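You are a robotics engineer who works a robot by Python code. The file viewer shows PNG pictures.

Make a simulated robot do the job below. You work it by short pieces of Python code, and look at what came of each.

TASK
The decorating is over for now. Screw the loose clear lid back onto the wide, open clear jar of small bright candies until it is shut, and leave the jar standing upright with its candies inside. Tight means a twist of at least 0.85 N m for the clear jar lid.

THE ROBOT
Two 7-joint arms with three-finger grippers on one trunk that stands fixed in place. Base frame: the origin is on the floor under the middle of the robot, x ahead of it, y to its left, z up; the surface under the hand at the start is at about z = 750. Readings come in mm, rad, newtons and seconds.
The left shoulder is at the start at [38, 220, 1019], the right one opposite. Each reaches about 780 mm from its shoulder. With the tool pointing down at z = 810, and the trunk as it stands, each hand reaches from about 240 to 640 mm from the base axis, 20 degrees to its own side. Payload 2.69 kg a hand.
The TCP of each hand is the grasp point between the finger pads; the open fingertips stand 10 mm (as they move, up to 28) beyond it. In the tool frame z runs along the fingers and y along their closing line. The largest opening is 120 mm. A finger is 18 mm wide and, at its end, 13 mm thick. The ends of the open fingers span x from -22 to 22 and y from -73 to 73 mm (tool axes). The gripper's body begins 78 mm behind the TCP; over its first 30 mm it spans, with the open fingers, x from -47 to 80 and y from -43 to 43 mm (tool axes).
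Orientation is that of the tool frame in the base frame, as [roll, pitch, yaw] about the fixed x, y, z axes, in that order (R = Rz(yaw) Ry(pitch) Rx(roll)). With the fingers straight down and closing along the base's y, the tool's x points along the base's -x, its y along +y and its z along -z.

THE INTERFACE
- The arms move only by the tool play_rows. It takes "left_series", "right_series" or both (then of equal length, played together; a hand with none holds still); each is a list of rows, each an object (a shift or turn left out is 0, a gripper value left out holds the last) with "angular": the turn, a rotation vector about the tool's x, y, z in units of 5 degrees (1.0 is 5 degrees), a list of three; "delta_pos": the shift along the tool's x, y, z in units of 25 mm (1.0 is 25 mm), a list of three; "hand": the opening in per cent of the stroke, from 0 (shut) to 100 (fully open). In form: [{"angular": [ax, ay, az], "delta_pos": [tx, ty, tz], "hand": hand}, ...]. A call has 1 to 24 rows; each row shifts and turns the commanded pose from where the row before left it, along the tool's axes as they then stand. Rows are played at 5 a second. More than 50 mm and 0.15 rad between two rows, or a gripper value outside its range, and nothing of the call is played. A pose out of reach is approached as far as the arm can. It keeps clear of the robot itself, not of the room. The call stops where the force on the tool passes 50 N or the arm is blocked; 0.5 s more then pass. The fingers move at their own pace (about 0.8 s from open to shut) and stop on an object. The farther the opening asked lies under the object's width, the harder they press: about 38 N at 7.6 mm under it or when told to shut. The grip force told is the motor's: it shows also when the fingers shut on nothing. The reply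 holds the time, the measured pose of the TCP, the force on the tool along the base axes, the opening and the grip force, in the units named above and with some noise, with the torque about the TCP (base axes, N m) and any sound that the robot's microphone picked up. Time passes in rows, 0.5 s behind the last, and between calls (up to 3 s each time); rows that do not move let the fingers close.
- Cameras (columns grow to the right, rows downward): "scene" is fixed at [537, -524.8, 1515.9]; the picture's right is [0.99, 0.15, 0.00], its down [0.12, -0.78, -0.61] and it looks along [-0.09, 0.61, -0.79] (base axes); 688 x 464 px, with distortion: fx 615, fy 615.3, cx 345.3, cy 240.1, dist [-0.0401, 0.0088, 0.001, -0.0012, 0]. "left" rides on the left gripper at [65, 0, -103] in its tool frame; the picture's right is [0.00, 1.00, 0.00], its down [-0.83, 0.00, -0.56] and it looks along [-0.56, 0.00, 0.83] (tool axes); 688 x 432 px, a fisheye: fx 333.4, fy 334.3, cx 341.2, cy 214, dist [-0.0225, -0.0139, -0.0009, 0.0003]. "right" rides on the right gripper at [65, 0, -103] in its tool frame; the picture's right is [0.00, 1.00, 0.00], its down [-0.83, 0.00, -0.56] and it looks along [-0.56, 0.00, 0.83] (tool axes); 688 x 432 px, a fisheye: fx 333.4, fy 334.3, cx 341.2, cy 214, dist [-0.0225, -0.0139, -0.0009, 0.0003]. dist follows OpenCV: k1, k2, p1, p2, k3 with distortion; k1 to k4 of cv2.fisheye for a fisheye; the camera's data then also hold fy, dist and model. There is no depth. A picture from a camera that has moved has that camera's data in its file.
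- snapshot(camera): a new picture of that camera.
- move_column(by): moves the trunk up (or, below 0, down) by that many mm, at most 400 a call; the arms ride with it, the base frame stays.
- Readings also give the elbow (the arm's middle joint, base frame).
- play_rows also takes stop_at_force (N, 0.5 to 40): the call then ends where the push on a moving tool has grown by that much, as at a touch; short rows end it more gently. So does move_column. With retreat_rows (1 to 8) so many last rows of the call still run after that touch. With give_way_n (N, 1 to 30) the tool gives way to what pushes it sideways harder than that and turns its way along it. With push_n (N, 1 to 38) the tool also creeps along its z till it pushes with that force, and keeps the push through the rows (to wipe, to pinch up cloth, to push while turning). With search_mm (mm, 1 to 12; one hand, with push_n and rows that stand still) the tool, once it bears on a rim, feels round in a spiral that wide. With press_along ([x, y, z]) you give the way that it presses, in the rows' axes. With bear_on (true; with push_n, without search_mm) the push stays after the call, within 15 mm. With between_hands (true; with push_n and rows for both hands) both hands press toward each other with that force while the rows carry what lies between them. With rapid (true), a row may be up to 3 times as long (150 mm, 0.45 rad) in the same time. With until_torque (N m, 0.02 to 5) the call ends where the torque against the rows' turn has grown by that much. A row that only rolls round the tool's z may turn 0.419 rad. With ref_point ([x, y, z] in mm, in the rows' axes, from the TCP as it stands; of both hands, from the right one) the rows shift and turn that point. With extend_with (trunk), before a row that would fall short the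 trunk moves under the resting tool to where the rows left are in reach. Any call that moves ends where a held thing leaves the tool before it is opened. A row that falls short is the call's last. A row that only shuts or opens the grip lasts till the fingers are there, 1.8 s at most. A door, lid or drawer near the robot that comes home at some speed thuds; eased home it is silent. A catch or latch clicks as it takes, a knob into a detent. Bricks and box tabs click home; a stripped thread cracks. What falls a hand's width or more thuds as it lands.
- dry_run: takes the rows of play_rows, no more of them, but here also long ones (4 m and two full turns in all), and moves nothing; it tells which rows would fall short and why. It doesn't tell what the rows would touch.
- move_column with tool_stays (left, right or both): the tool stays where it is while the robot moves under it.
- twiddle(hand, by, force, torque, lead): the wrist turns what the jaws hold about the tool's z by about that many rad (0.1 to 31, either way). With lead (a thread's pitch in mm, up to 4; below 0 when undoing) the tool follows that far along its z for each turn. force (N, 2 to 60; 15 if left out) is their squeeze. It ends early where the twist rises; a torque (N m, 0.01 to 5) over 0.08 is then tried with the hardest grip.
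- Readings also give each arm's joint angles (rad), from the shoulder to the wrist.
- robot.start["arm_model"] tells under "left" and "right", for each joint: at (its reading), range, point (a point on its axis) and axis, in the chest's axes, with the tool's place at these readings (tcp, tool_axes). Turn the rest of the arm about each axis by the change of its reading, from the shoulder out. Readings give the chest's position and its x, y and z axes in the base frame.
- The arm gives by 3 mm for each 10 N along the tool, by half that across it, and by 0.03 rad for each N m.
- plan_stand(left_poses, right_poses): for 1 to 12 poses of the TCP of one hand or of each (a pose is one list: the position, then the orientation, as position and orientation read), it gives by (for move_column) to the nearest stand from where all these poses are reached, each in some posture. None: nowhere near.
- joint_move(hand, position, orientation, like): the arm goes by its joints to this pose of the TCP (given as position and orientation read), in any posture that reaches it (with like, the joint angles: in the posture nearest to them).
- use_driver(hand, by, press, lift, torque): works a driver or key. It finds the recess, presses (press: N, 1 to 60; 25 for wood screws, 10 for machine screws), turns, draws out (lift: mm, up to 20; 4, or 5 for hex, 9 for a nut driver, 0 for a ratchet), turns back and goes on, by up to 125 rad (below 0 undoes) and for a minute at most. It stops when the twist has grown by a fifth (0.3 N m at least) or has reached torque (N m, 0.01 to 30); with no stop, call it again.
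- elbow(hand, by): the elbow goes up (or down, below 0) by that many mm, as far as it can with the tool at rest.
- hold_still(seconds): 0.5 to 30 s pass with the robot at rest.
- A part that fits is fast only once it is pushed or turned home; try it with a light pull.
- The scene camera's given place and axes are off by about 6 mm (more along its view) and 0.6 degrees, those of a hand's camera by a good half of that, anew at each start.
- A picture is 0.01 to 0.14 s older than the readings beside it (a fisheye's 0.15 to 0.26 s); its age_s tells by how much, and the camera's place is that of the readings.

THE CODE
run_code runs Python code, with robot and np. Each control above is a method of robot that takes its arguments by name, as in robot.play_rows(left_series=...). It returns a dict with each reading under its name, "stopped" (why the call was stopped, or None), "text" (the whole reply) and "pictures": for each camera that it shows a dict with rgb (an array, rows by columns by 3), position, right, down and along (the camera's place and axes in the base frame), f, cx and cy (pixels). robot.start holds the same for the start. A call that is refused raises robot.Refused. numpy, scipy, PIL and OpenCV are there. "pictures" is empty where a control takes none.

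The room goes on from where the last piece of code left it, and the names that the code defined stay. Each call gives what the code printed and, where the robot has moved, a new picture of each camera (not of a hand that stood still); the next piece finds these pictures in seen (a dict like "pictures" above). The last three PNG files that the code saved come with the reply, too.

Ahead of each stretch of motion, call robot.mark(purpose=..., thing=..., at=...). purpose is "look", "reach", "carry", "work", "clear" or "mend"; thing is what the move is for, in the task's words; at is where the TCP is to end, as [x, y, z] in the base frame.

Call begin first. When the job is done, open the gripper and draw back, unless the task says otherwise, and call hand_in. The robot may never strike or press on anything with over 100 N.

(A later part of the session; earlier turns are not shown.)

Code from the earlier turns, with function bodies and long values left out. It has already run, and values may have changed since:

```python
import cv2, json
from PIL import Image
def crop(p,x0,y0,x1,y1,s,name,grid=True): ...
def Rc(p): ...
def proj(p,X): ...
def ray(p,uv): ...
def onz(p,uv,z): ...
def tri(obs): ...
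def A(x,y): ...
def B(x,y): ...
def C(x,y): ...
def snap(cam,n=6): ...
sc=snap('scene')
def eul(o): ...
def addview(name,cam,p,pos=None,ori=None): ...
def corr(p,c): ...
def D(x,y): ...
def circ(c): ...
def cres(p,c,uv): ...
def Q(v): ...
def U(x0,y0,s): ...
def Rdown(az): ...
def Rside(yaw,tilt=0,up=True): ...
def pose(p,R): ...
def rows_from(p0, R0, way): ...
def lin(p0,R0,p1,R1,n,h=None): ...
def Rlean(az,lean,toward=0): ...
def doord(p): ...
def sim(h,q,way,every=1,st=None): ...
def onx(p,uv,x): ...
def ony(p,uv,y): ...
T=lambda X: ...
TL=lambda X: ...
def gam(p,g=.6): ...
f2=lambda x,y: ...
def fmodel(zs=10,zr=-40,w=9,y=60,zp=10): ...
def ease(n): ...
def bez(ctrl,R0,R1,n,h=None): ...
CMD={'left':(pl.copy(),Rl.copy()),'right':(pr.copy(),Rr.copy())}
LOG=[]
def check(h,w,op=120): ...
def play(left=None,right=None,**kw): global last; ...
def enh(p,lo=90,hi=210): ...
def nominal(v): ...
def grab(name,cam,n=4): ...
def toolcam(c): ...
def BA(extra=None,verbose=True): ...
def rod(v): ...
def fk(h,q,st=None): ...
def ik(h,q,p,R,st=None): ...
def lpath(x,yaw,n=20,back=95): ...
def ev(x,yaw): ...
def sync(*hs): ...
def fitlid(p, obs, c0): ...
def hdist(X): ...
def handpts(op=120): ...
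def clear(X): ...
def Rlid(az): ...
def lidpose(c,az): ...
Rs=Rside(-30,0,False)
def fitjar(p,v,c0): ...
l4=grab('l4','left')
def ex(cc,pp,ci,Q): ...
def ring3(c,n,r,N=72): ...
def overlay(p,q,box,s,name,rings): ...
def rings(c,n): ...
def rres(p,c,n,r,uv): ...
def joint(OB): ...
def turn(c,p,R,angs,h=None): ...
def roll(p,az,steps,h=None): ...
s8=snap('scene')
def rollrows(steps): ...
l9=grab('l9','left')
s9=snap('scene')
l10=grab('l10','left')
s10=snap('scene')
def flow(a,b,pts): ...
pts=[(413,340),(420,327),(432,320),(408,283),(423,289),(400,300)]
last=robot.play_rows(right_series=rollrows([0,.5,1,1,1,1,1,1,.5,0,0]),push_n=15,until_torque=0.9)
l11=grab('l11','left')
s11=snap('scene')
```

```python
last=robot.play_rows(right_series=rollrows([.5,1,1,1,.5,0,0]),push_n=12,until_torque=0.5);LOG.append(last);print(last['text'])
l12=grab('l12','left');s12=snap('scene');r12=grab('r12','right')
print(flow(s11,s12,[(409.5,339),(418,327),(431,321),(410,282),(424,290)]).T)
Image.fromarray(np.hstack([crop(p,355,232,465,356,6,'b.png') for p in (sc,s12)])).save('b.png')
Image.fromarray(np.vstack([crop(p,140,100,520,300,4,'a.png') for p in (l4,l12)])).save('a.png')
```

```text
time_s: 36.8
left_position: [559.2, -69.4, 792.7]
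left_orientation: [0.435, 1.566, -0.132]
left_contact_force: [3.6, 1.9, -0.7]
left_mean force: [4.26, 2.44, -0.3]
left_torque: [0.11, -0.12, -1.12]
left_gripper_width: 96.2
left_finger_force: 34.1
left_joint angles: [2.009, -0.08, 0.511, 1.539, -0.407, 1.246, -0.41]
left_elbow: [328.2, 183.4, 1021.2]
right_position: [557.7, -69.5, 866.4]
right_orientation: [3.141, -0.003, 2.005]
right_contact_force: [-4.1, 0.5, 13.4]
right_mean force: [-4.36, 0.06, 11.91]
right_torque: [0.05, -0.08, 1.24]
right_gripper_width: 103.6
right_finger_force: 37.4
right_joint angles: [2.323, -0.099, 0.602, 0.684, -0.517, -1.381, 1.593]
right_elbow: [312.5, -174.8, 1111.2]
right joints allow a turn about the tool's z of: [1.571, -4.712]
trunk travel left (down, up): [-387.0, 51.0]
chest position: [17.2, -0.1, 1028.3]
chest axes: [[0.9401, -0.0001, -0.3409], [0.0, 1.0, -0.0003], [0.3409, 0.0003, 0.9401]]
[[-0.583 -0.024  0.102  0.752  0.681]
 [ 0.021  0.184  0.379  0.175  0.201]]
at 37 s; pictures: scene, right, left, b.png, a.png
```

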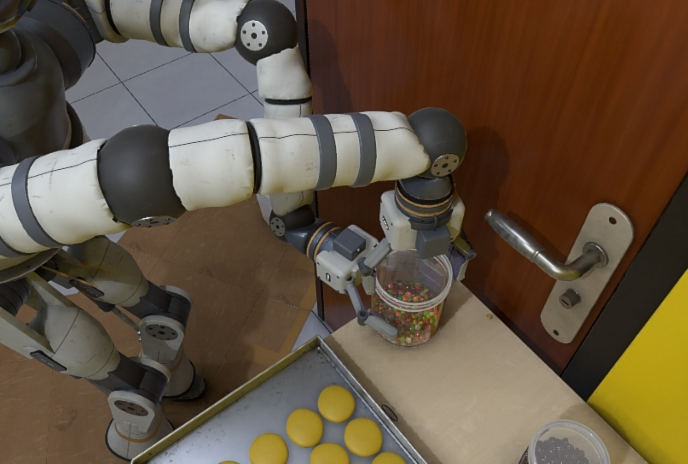

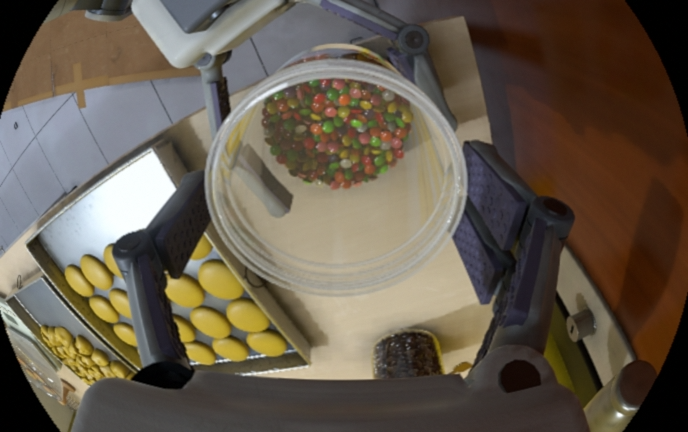

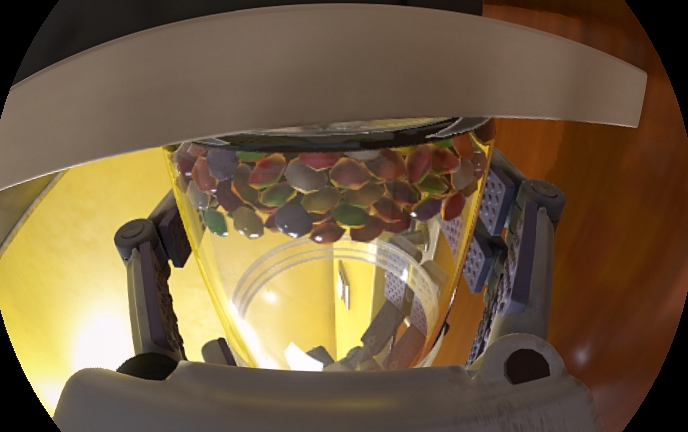

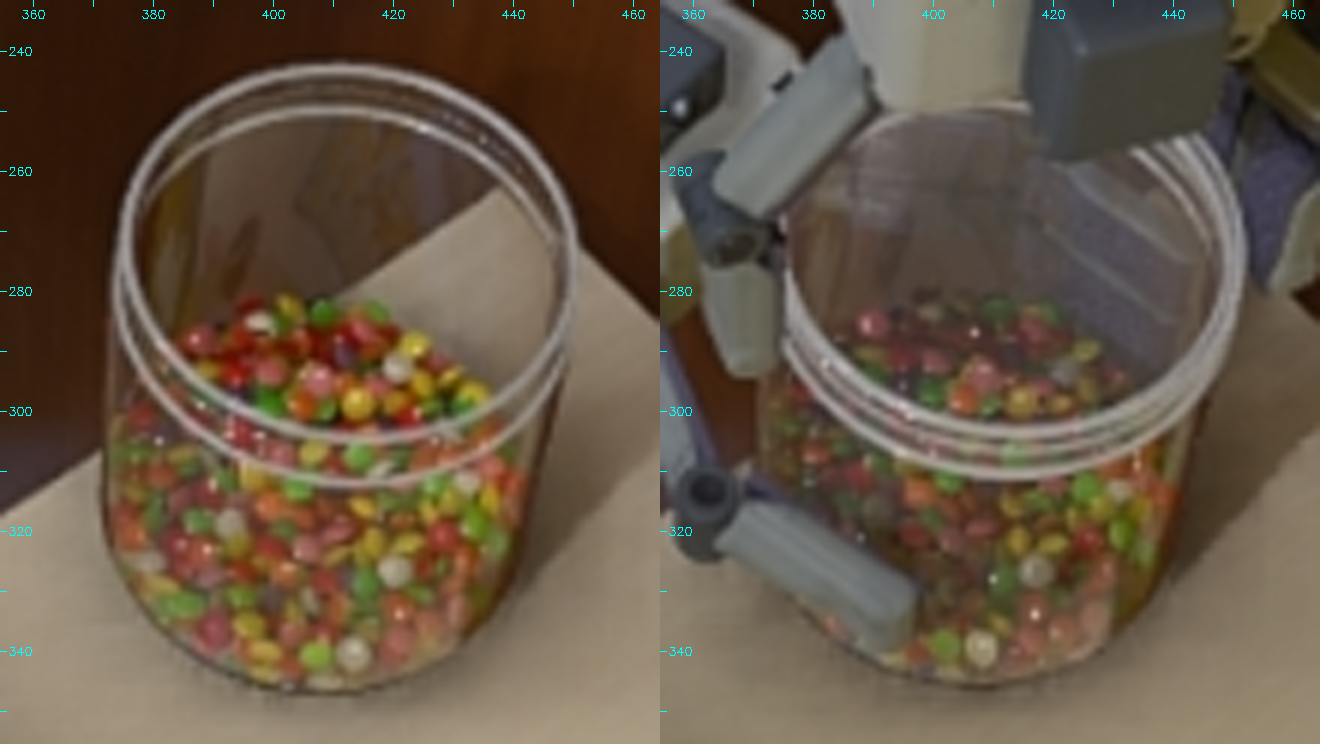

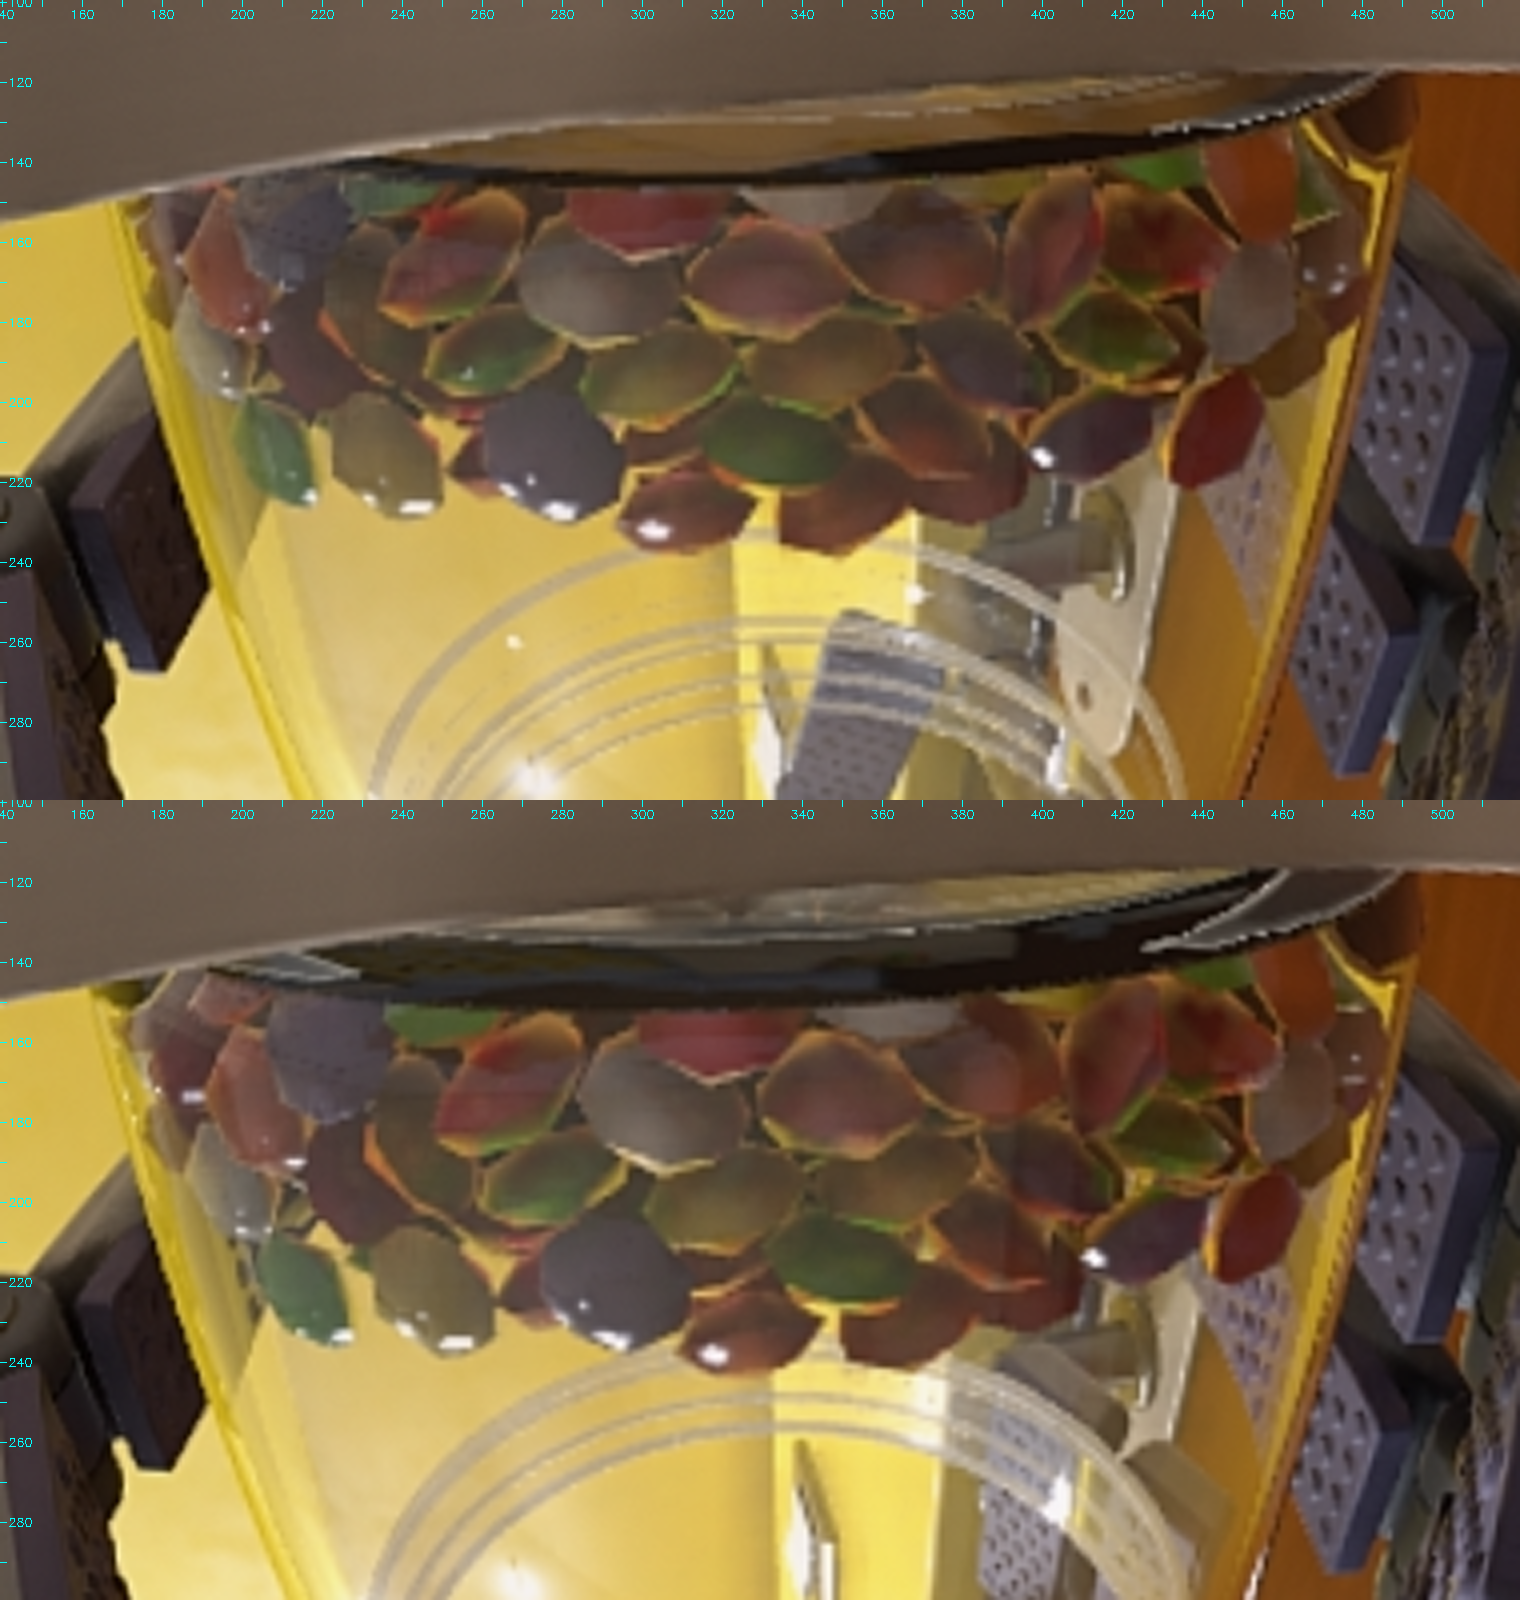

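```python
sync('left','right');pR,RR=CMD['right'];pL,RL=CMD['left']
Z=np.array([0,0,1.])
wr=[(pR+[0,0,1.5],rod(Z*np.radians(1.5))@RR,None),(pR+[0,0,3],rod(Z*np.radians(3))@RR,None),(pR+[0,0,3],rod(Z*np.radians(3))@RR,95)]
for d,a in (([0,0,5],11),([0,0,8],19),([0,0,12],27),([0,0,18],35),([0,0,27],43),([-3,-2,40],51),([-13,-9,55],57),([-28,-21,70],61),([-46,-36,83],64),([-62,-49,93],65),([-73,-58,99],65),([-78,-62,102],65)):
    wr.append((pR+d,rod(Z*np.radians(a))@RR,95))
bk=Rs[:,2]
wl=[(pL,RL,None)]*3+[(pL,RL,h) for h in (85,95,100,100)]+[(pL-bk*b,RL,100) for b in (4,14,30,50,70,86,96,100)]
check('right',wr,114);check('left',wl)
print([(hdist(handpts(114)@R.T+p),clear(handpts(114)@R.T+p-[0,0,3.5])['jar']) for p,R,_ in wr])
sim('left',last['left_joint angles'],wl,5)
print(robot.dry_run(left_series=rows_from(*CMD['left'],wl),right_series=rows_from(*CMD['right'],wr))['text'])
```

```text
right 15 max step 26.8 0.14 {'table': 108.0, 'tray': 94.0, 'door': 46.0, 'handle': 12.0, 'jar': 5.0, 'dark': 197.0} every row is in reach
left 15 max step 20.0 0.0 {'table': 21.0, 'tray': 29.0, 'door': 56.0, 'handle': 129.0, 'jar': 8.0, 'dark': 213.0} every row is in reach
[(19.0, 5.0), (17.0, 5.0), (17.0, 5.0), (14.0, 5.0), (12.0, 5.0), (15.0, 5.0), (21.0, 6.0), (31.0, 14.0), (41.0, 26.0), (54.0, 41.0), (74.0, 56.0), (93.0, 69.0), (110.0, 79.0), (121.0, 85.0), (127.0, 88.0)]
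[559. -69. 793.] [ 2.02 -0.08  0.51  1.55 -0.4   1.25 -0.41] e0.000 elb [ 328.  183. 1022.] wr [373.  49. 792.] door 115
[533. -54. 793.] [ 2.04 -0.04  0.5   1.69 -0.42  1.35 -0.44] e0.000 elb [ 329.  193. 1028.] wr [347.  64. 792.] door 107
[473. -19. 793.] [ 2.06  0.02  0.45  1.96 -0.47  1.58 -0.51] e0.000 elb [ 330.  213. 1033.] wr [287.  99. 792.] door 92
every row is in reach
at 37 s; pictures: scene
```

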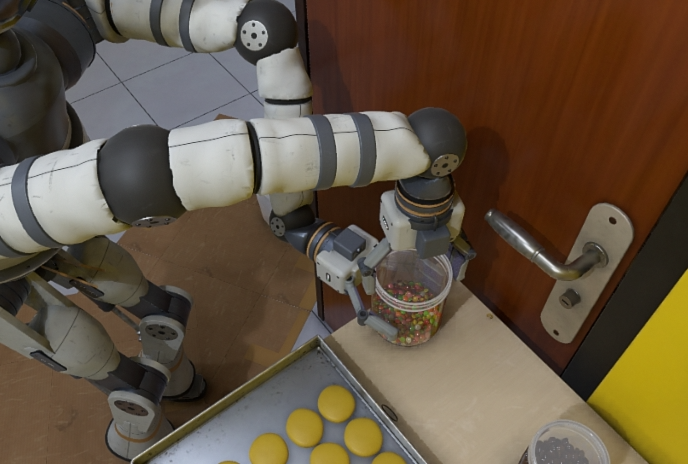

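```python
robot.mark(purpose='clear',thing='clear lid and jar of candies',at=[float(v) for v in wr[-1][0]])
r=play(right=wr[:3])
if last['right_gripper_width']>111 and not last['stopped']:
    r=play(left=wl[3:],right=wr[3:])
s13=snap('scene');l13=grab('l13','left');r13=grab('r13','right')
Image.fromarray(np.hstack([crop(p,355,232,465,356,6,'a.png') for p in (sc,s13)])).save('a.png')
crop(l13,230,20,450,290,4,'b.png');
```

```text
right off cmd [-0.5 -0.5 -6. ] [-0.025 -0.077 -2.37 ]
time_s: 37.9
left_position: [559.2, -70.0, 792.9]
left_orientation: [-0.622, 1.565, -1.156]
left_contact_force: [0.4, 0.5, -0.4]
left_torque: [0.02, -0.03, -0.01]
left_gripper_width: 96.2
left_finger_force: 33.3
left_joint angles: [2.007, -0.089, 0.527, 1.548, -0.361, 1.269, -0.436]
left_elbow: [328.2, 181.9, 1021.0]
right_position: [557.2, -70.0, 863.4]
right_orientation: [3.14, -0.002, 2.016]
right_contact_force: [-0.4, -0.9, -0.2]
right_torque: [-0.01, -0.01, 0.01]
right_gripper_width: 114.5
right_finger_force: 0.0
right_joint angles: [2.327, -0.098, 0.6, 0.696, -0.518, -1.37, 1.585]
right_elbow: [310.3, -175.6, 1114.6]
right joints allow a turn about the tool's z of: [1.571, -4.712]
trunk travel left (down, up): [-387.0, 51.0]
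chest position: [19.3, 0.6, 1027.9]
chest axes: [[0.9396, 0.0, -0.3423], [0.0, 1.0, 0.0], [0.3423, 0.0, 0.9396]]
left off cmd [-1.597 -2.3    0.8  ] [-0.273  0.14   1.89 ]
right off cmd [-1.5  2.3 -4.5] [-0.236  0.177 -2.375]
time_s: 40.8
left_position: [471.0, -21.7, 793.5]
left_orientation: [-0.609, 1.565, -1.143]
left_contact_force: [-0.2, 0.2, 0.6]
left_torque: [-0.01, -0.02, 0.0]
left_gripper_width: 119.8
left_finger_force: 0.1
left_joint angles: [2.044, -0.005, 0.466, 1.963, -0.417, 1.607, -0.52]
left_elbow: [328.1, 207.4, 1026.6]
right_position: [478.2, -129.2, 963.9]
right_orientation: [-3.138, -0.006, 3.098]
right_contact_force: [0.4, 0.9, -0.1]
right_torque: [-0.01, -0.04, 0.03]
right_gripper_width: 114.5
right_finger_force: 0.1
right_joint angles: [2.728, 0.236, 0.74, 1.299, -0.646, -1.382, 0.663]
right_elbow: [249.3, -269.8, 1216.5]
left joints allow a turn about the tool's z of: [1.222, -5.76]
right joints allow a turn about the tool's z of: [2.967, -3.84]
trunk travel left (down, up): [-387.0, 51.0]
chest position: [19.5, 0.6, 1027.6]
chest axes: [[0.9393, 0.0, -0.3431], [0.0, 1.0, 0.0], [0.3431, 0.0, 0.9393]]
at 41 s; pictures: scene, right, left, a.png, b.png
```

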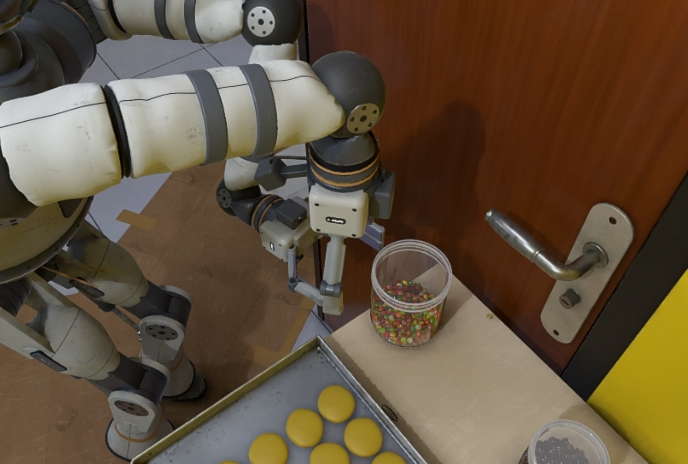

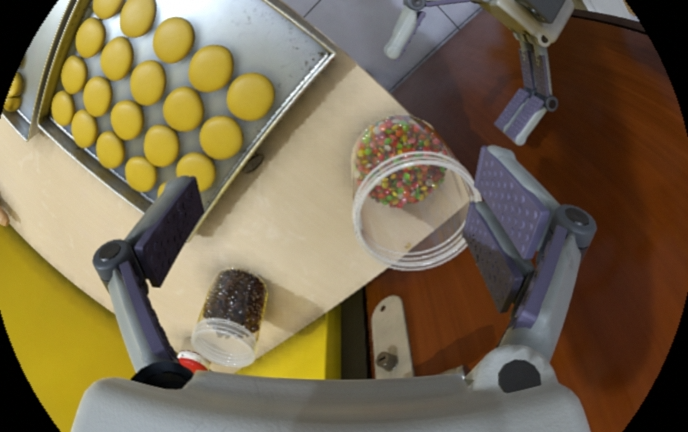

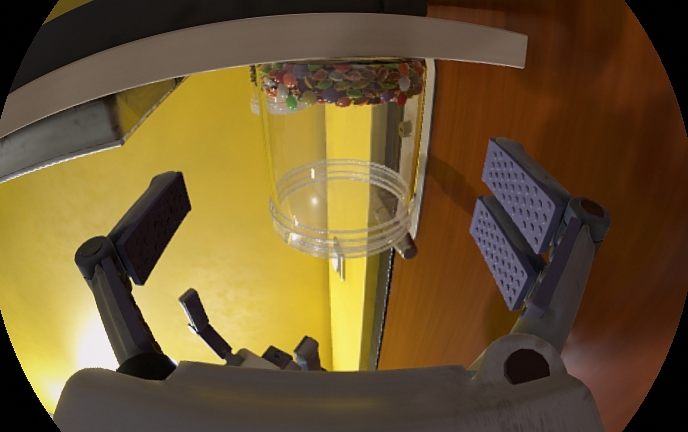

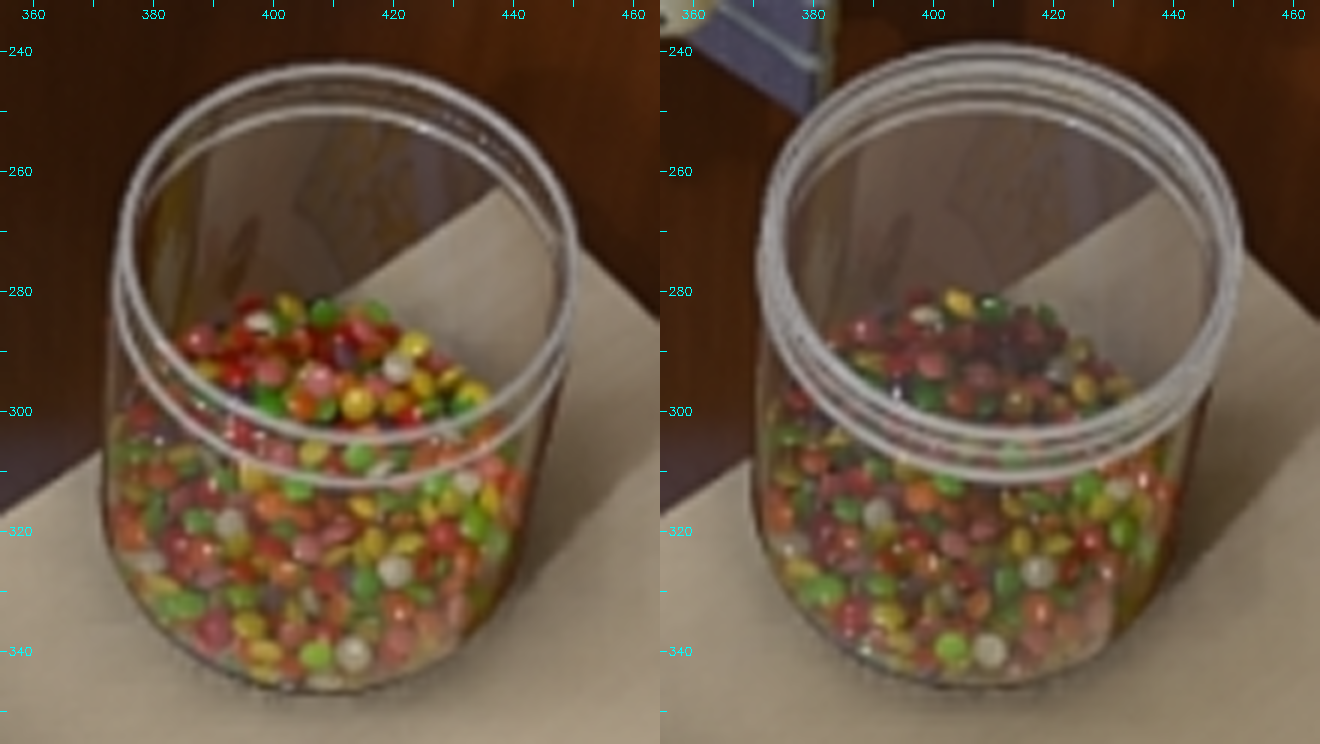

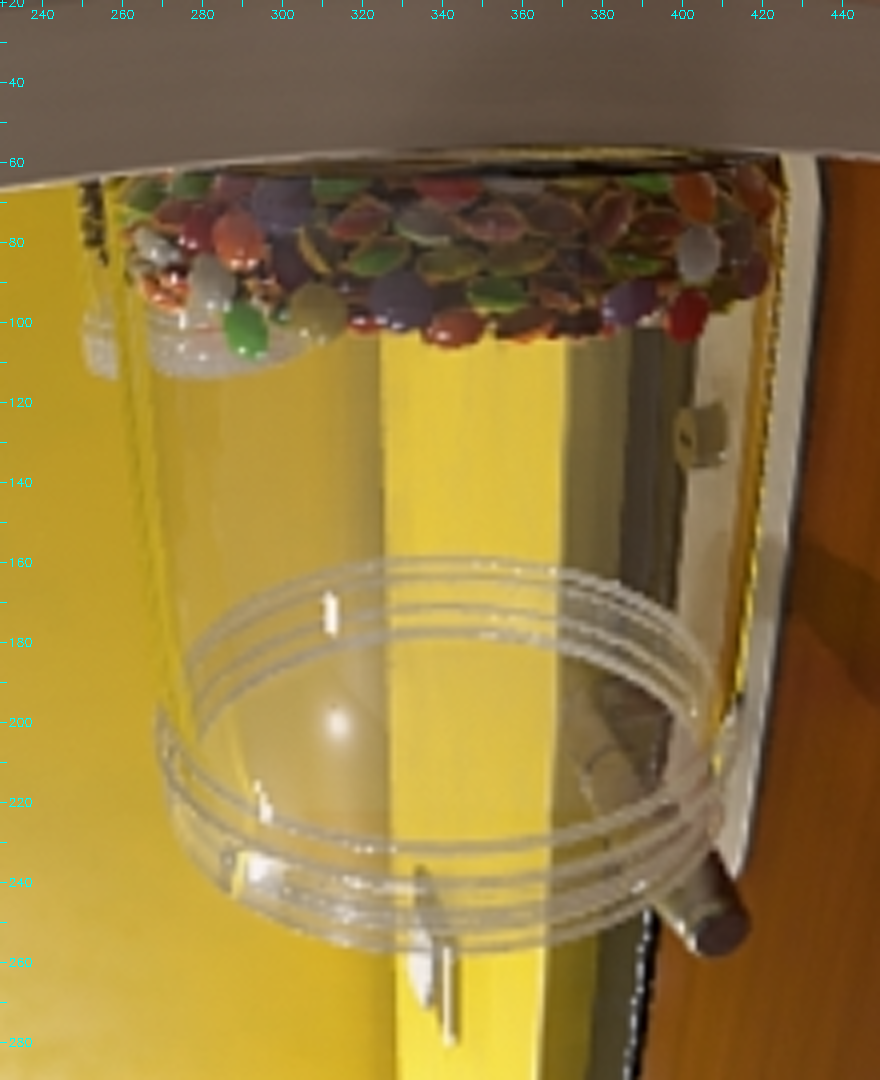

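Request:
hand_in()

```text
Handed in.
```

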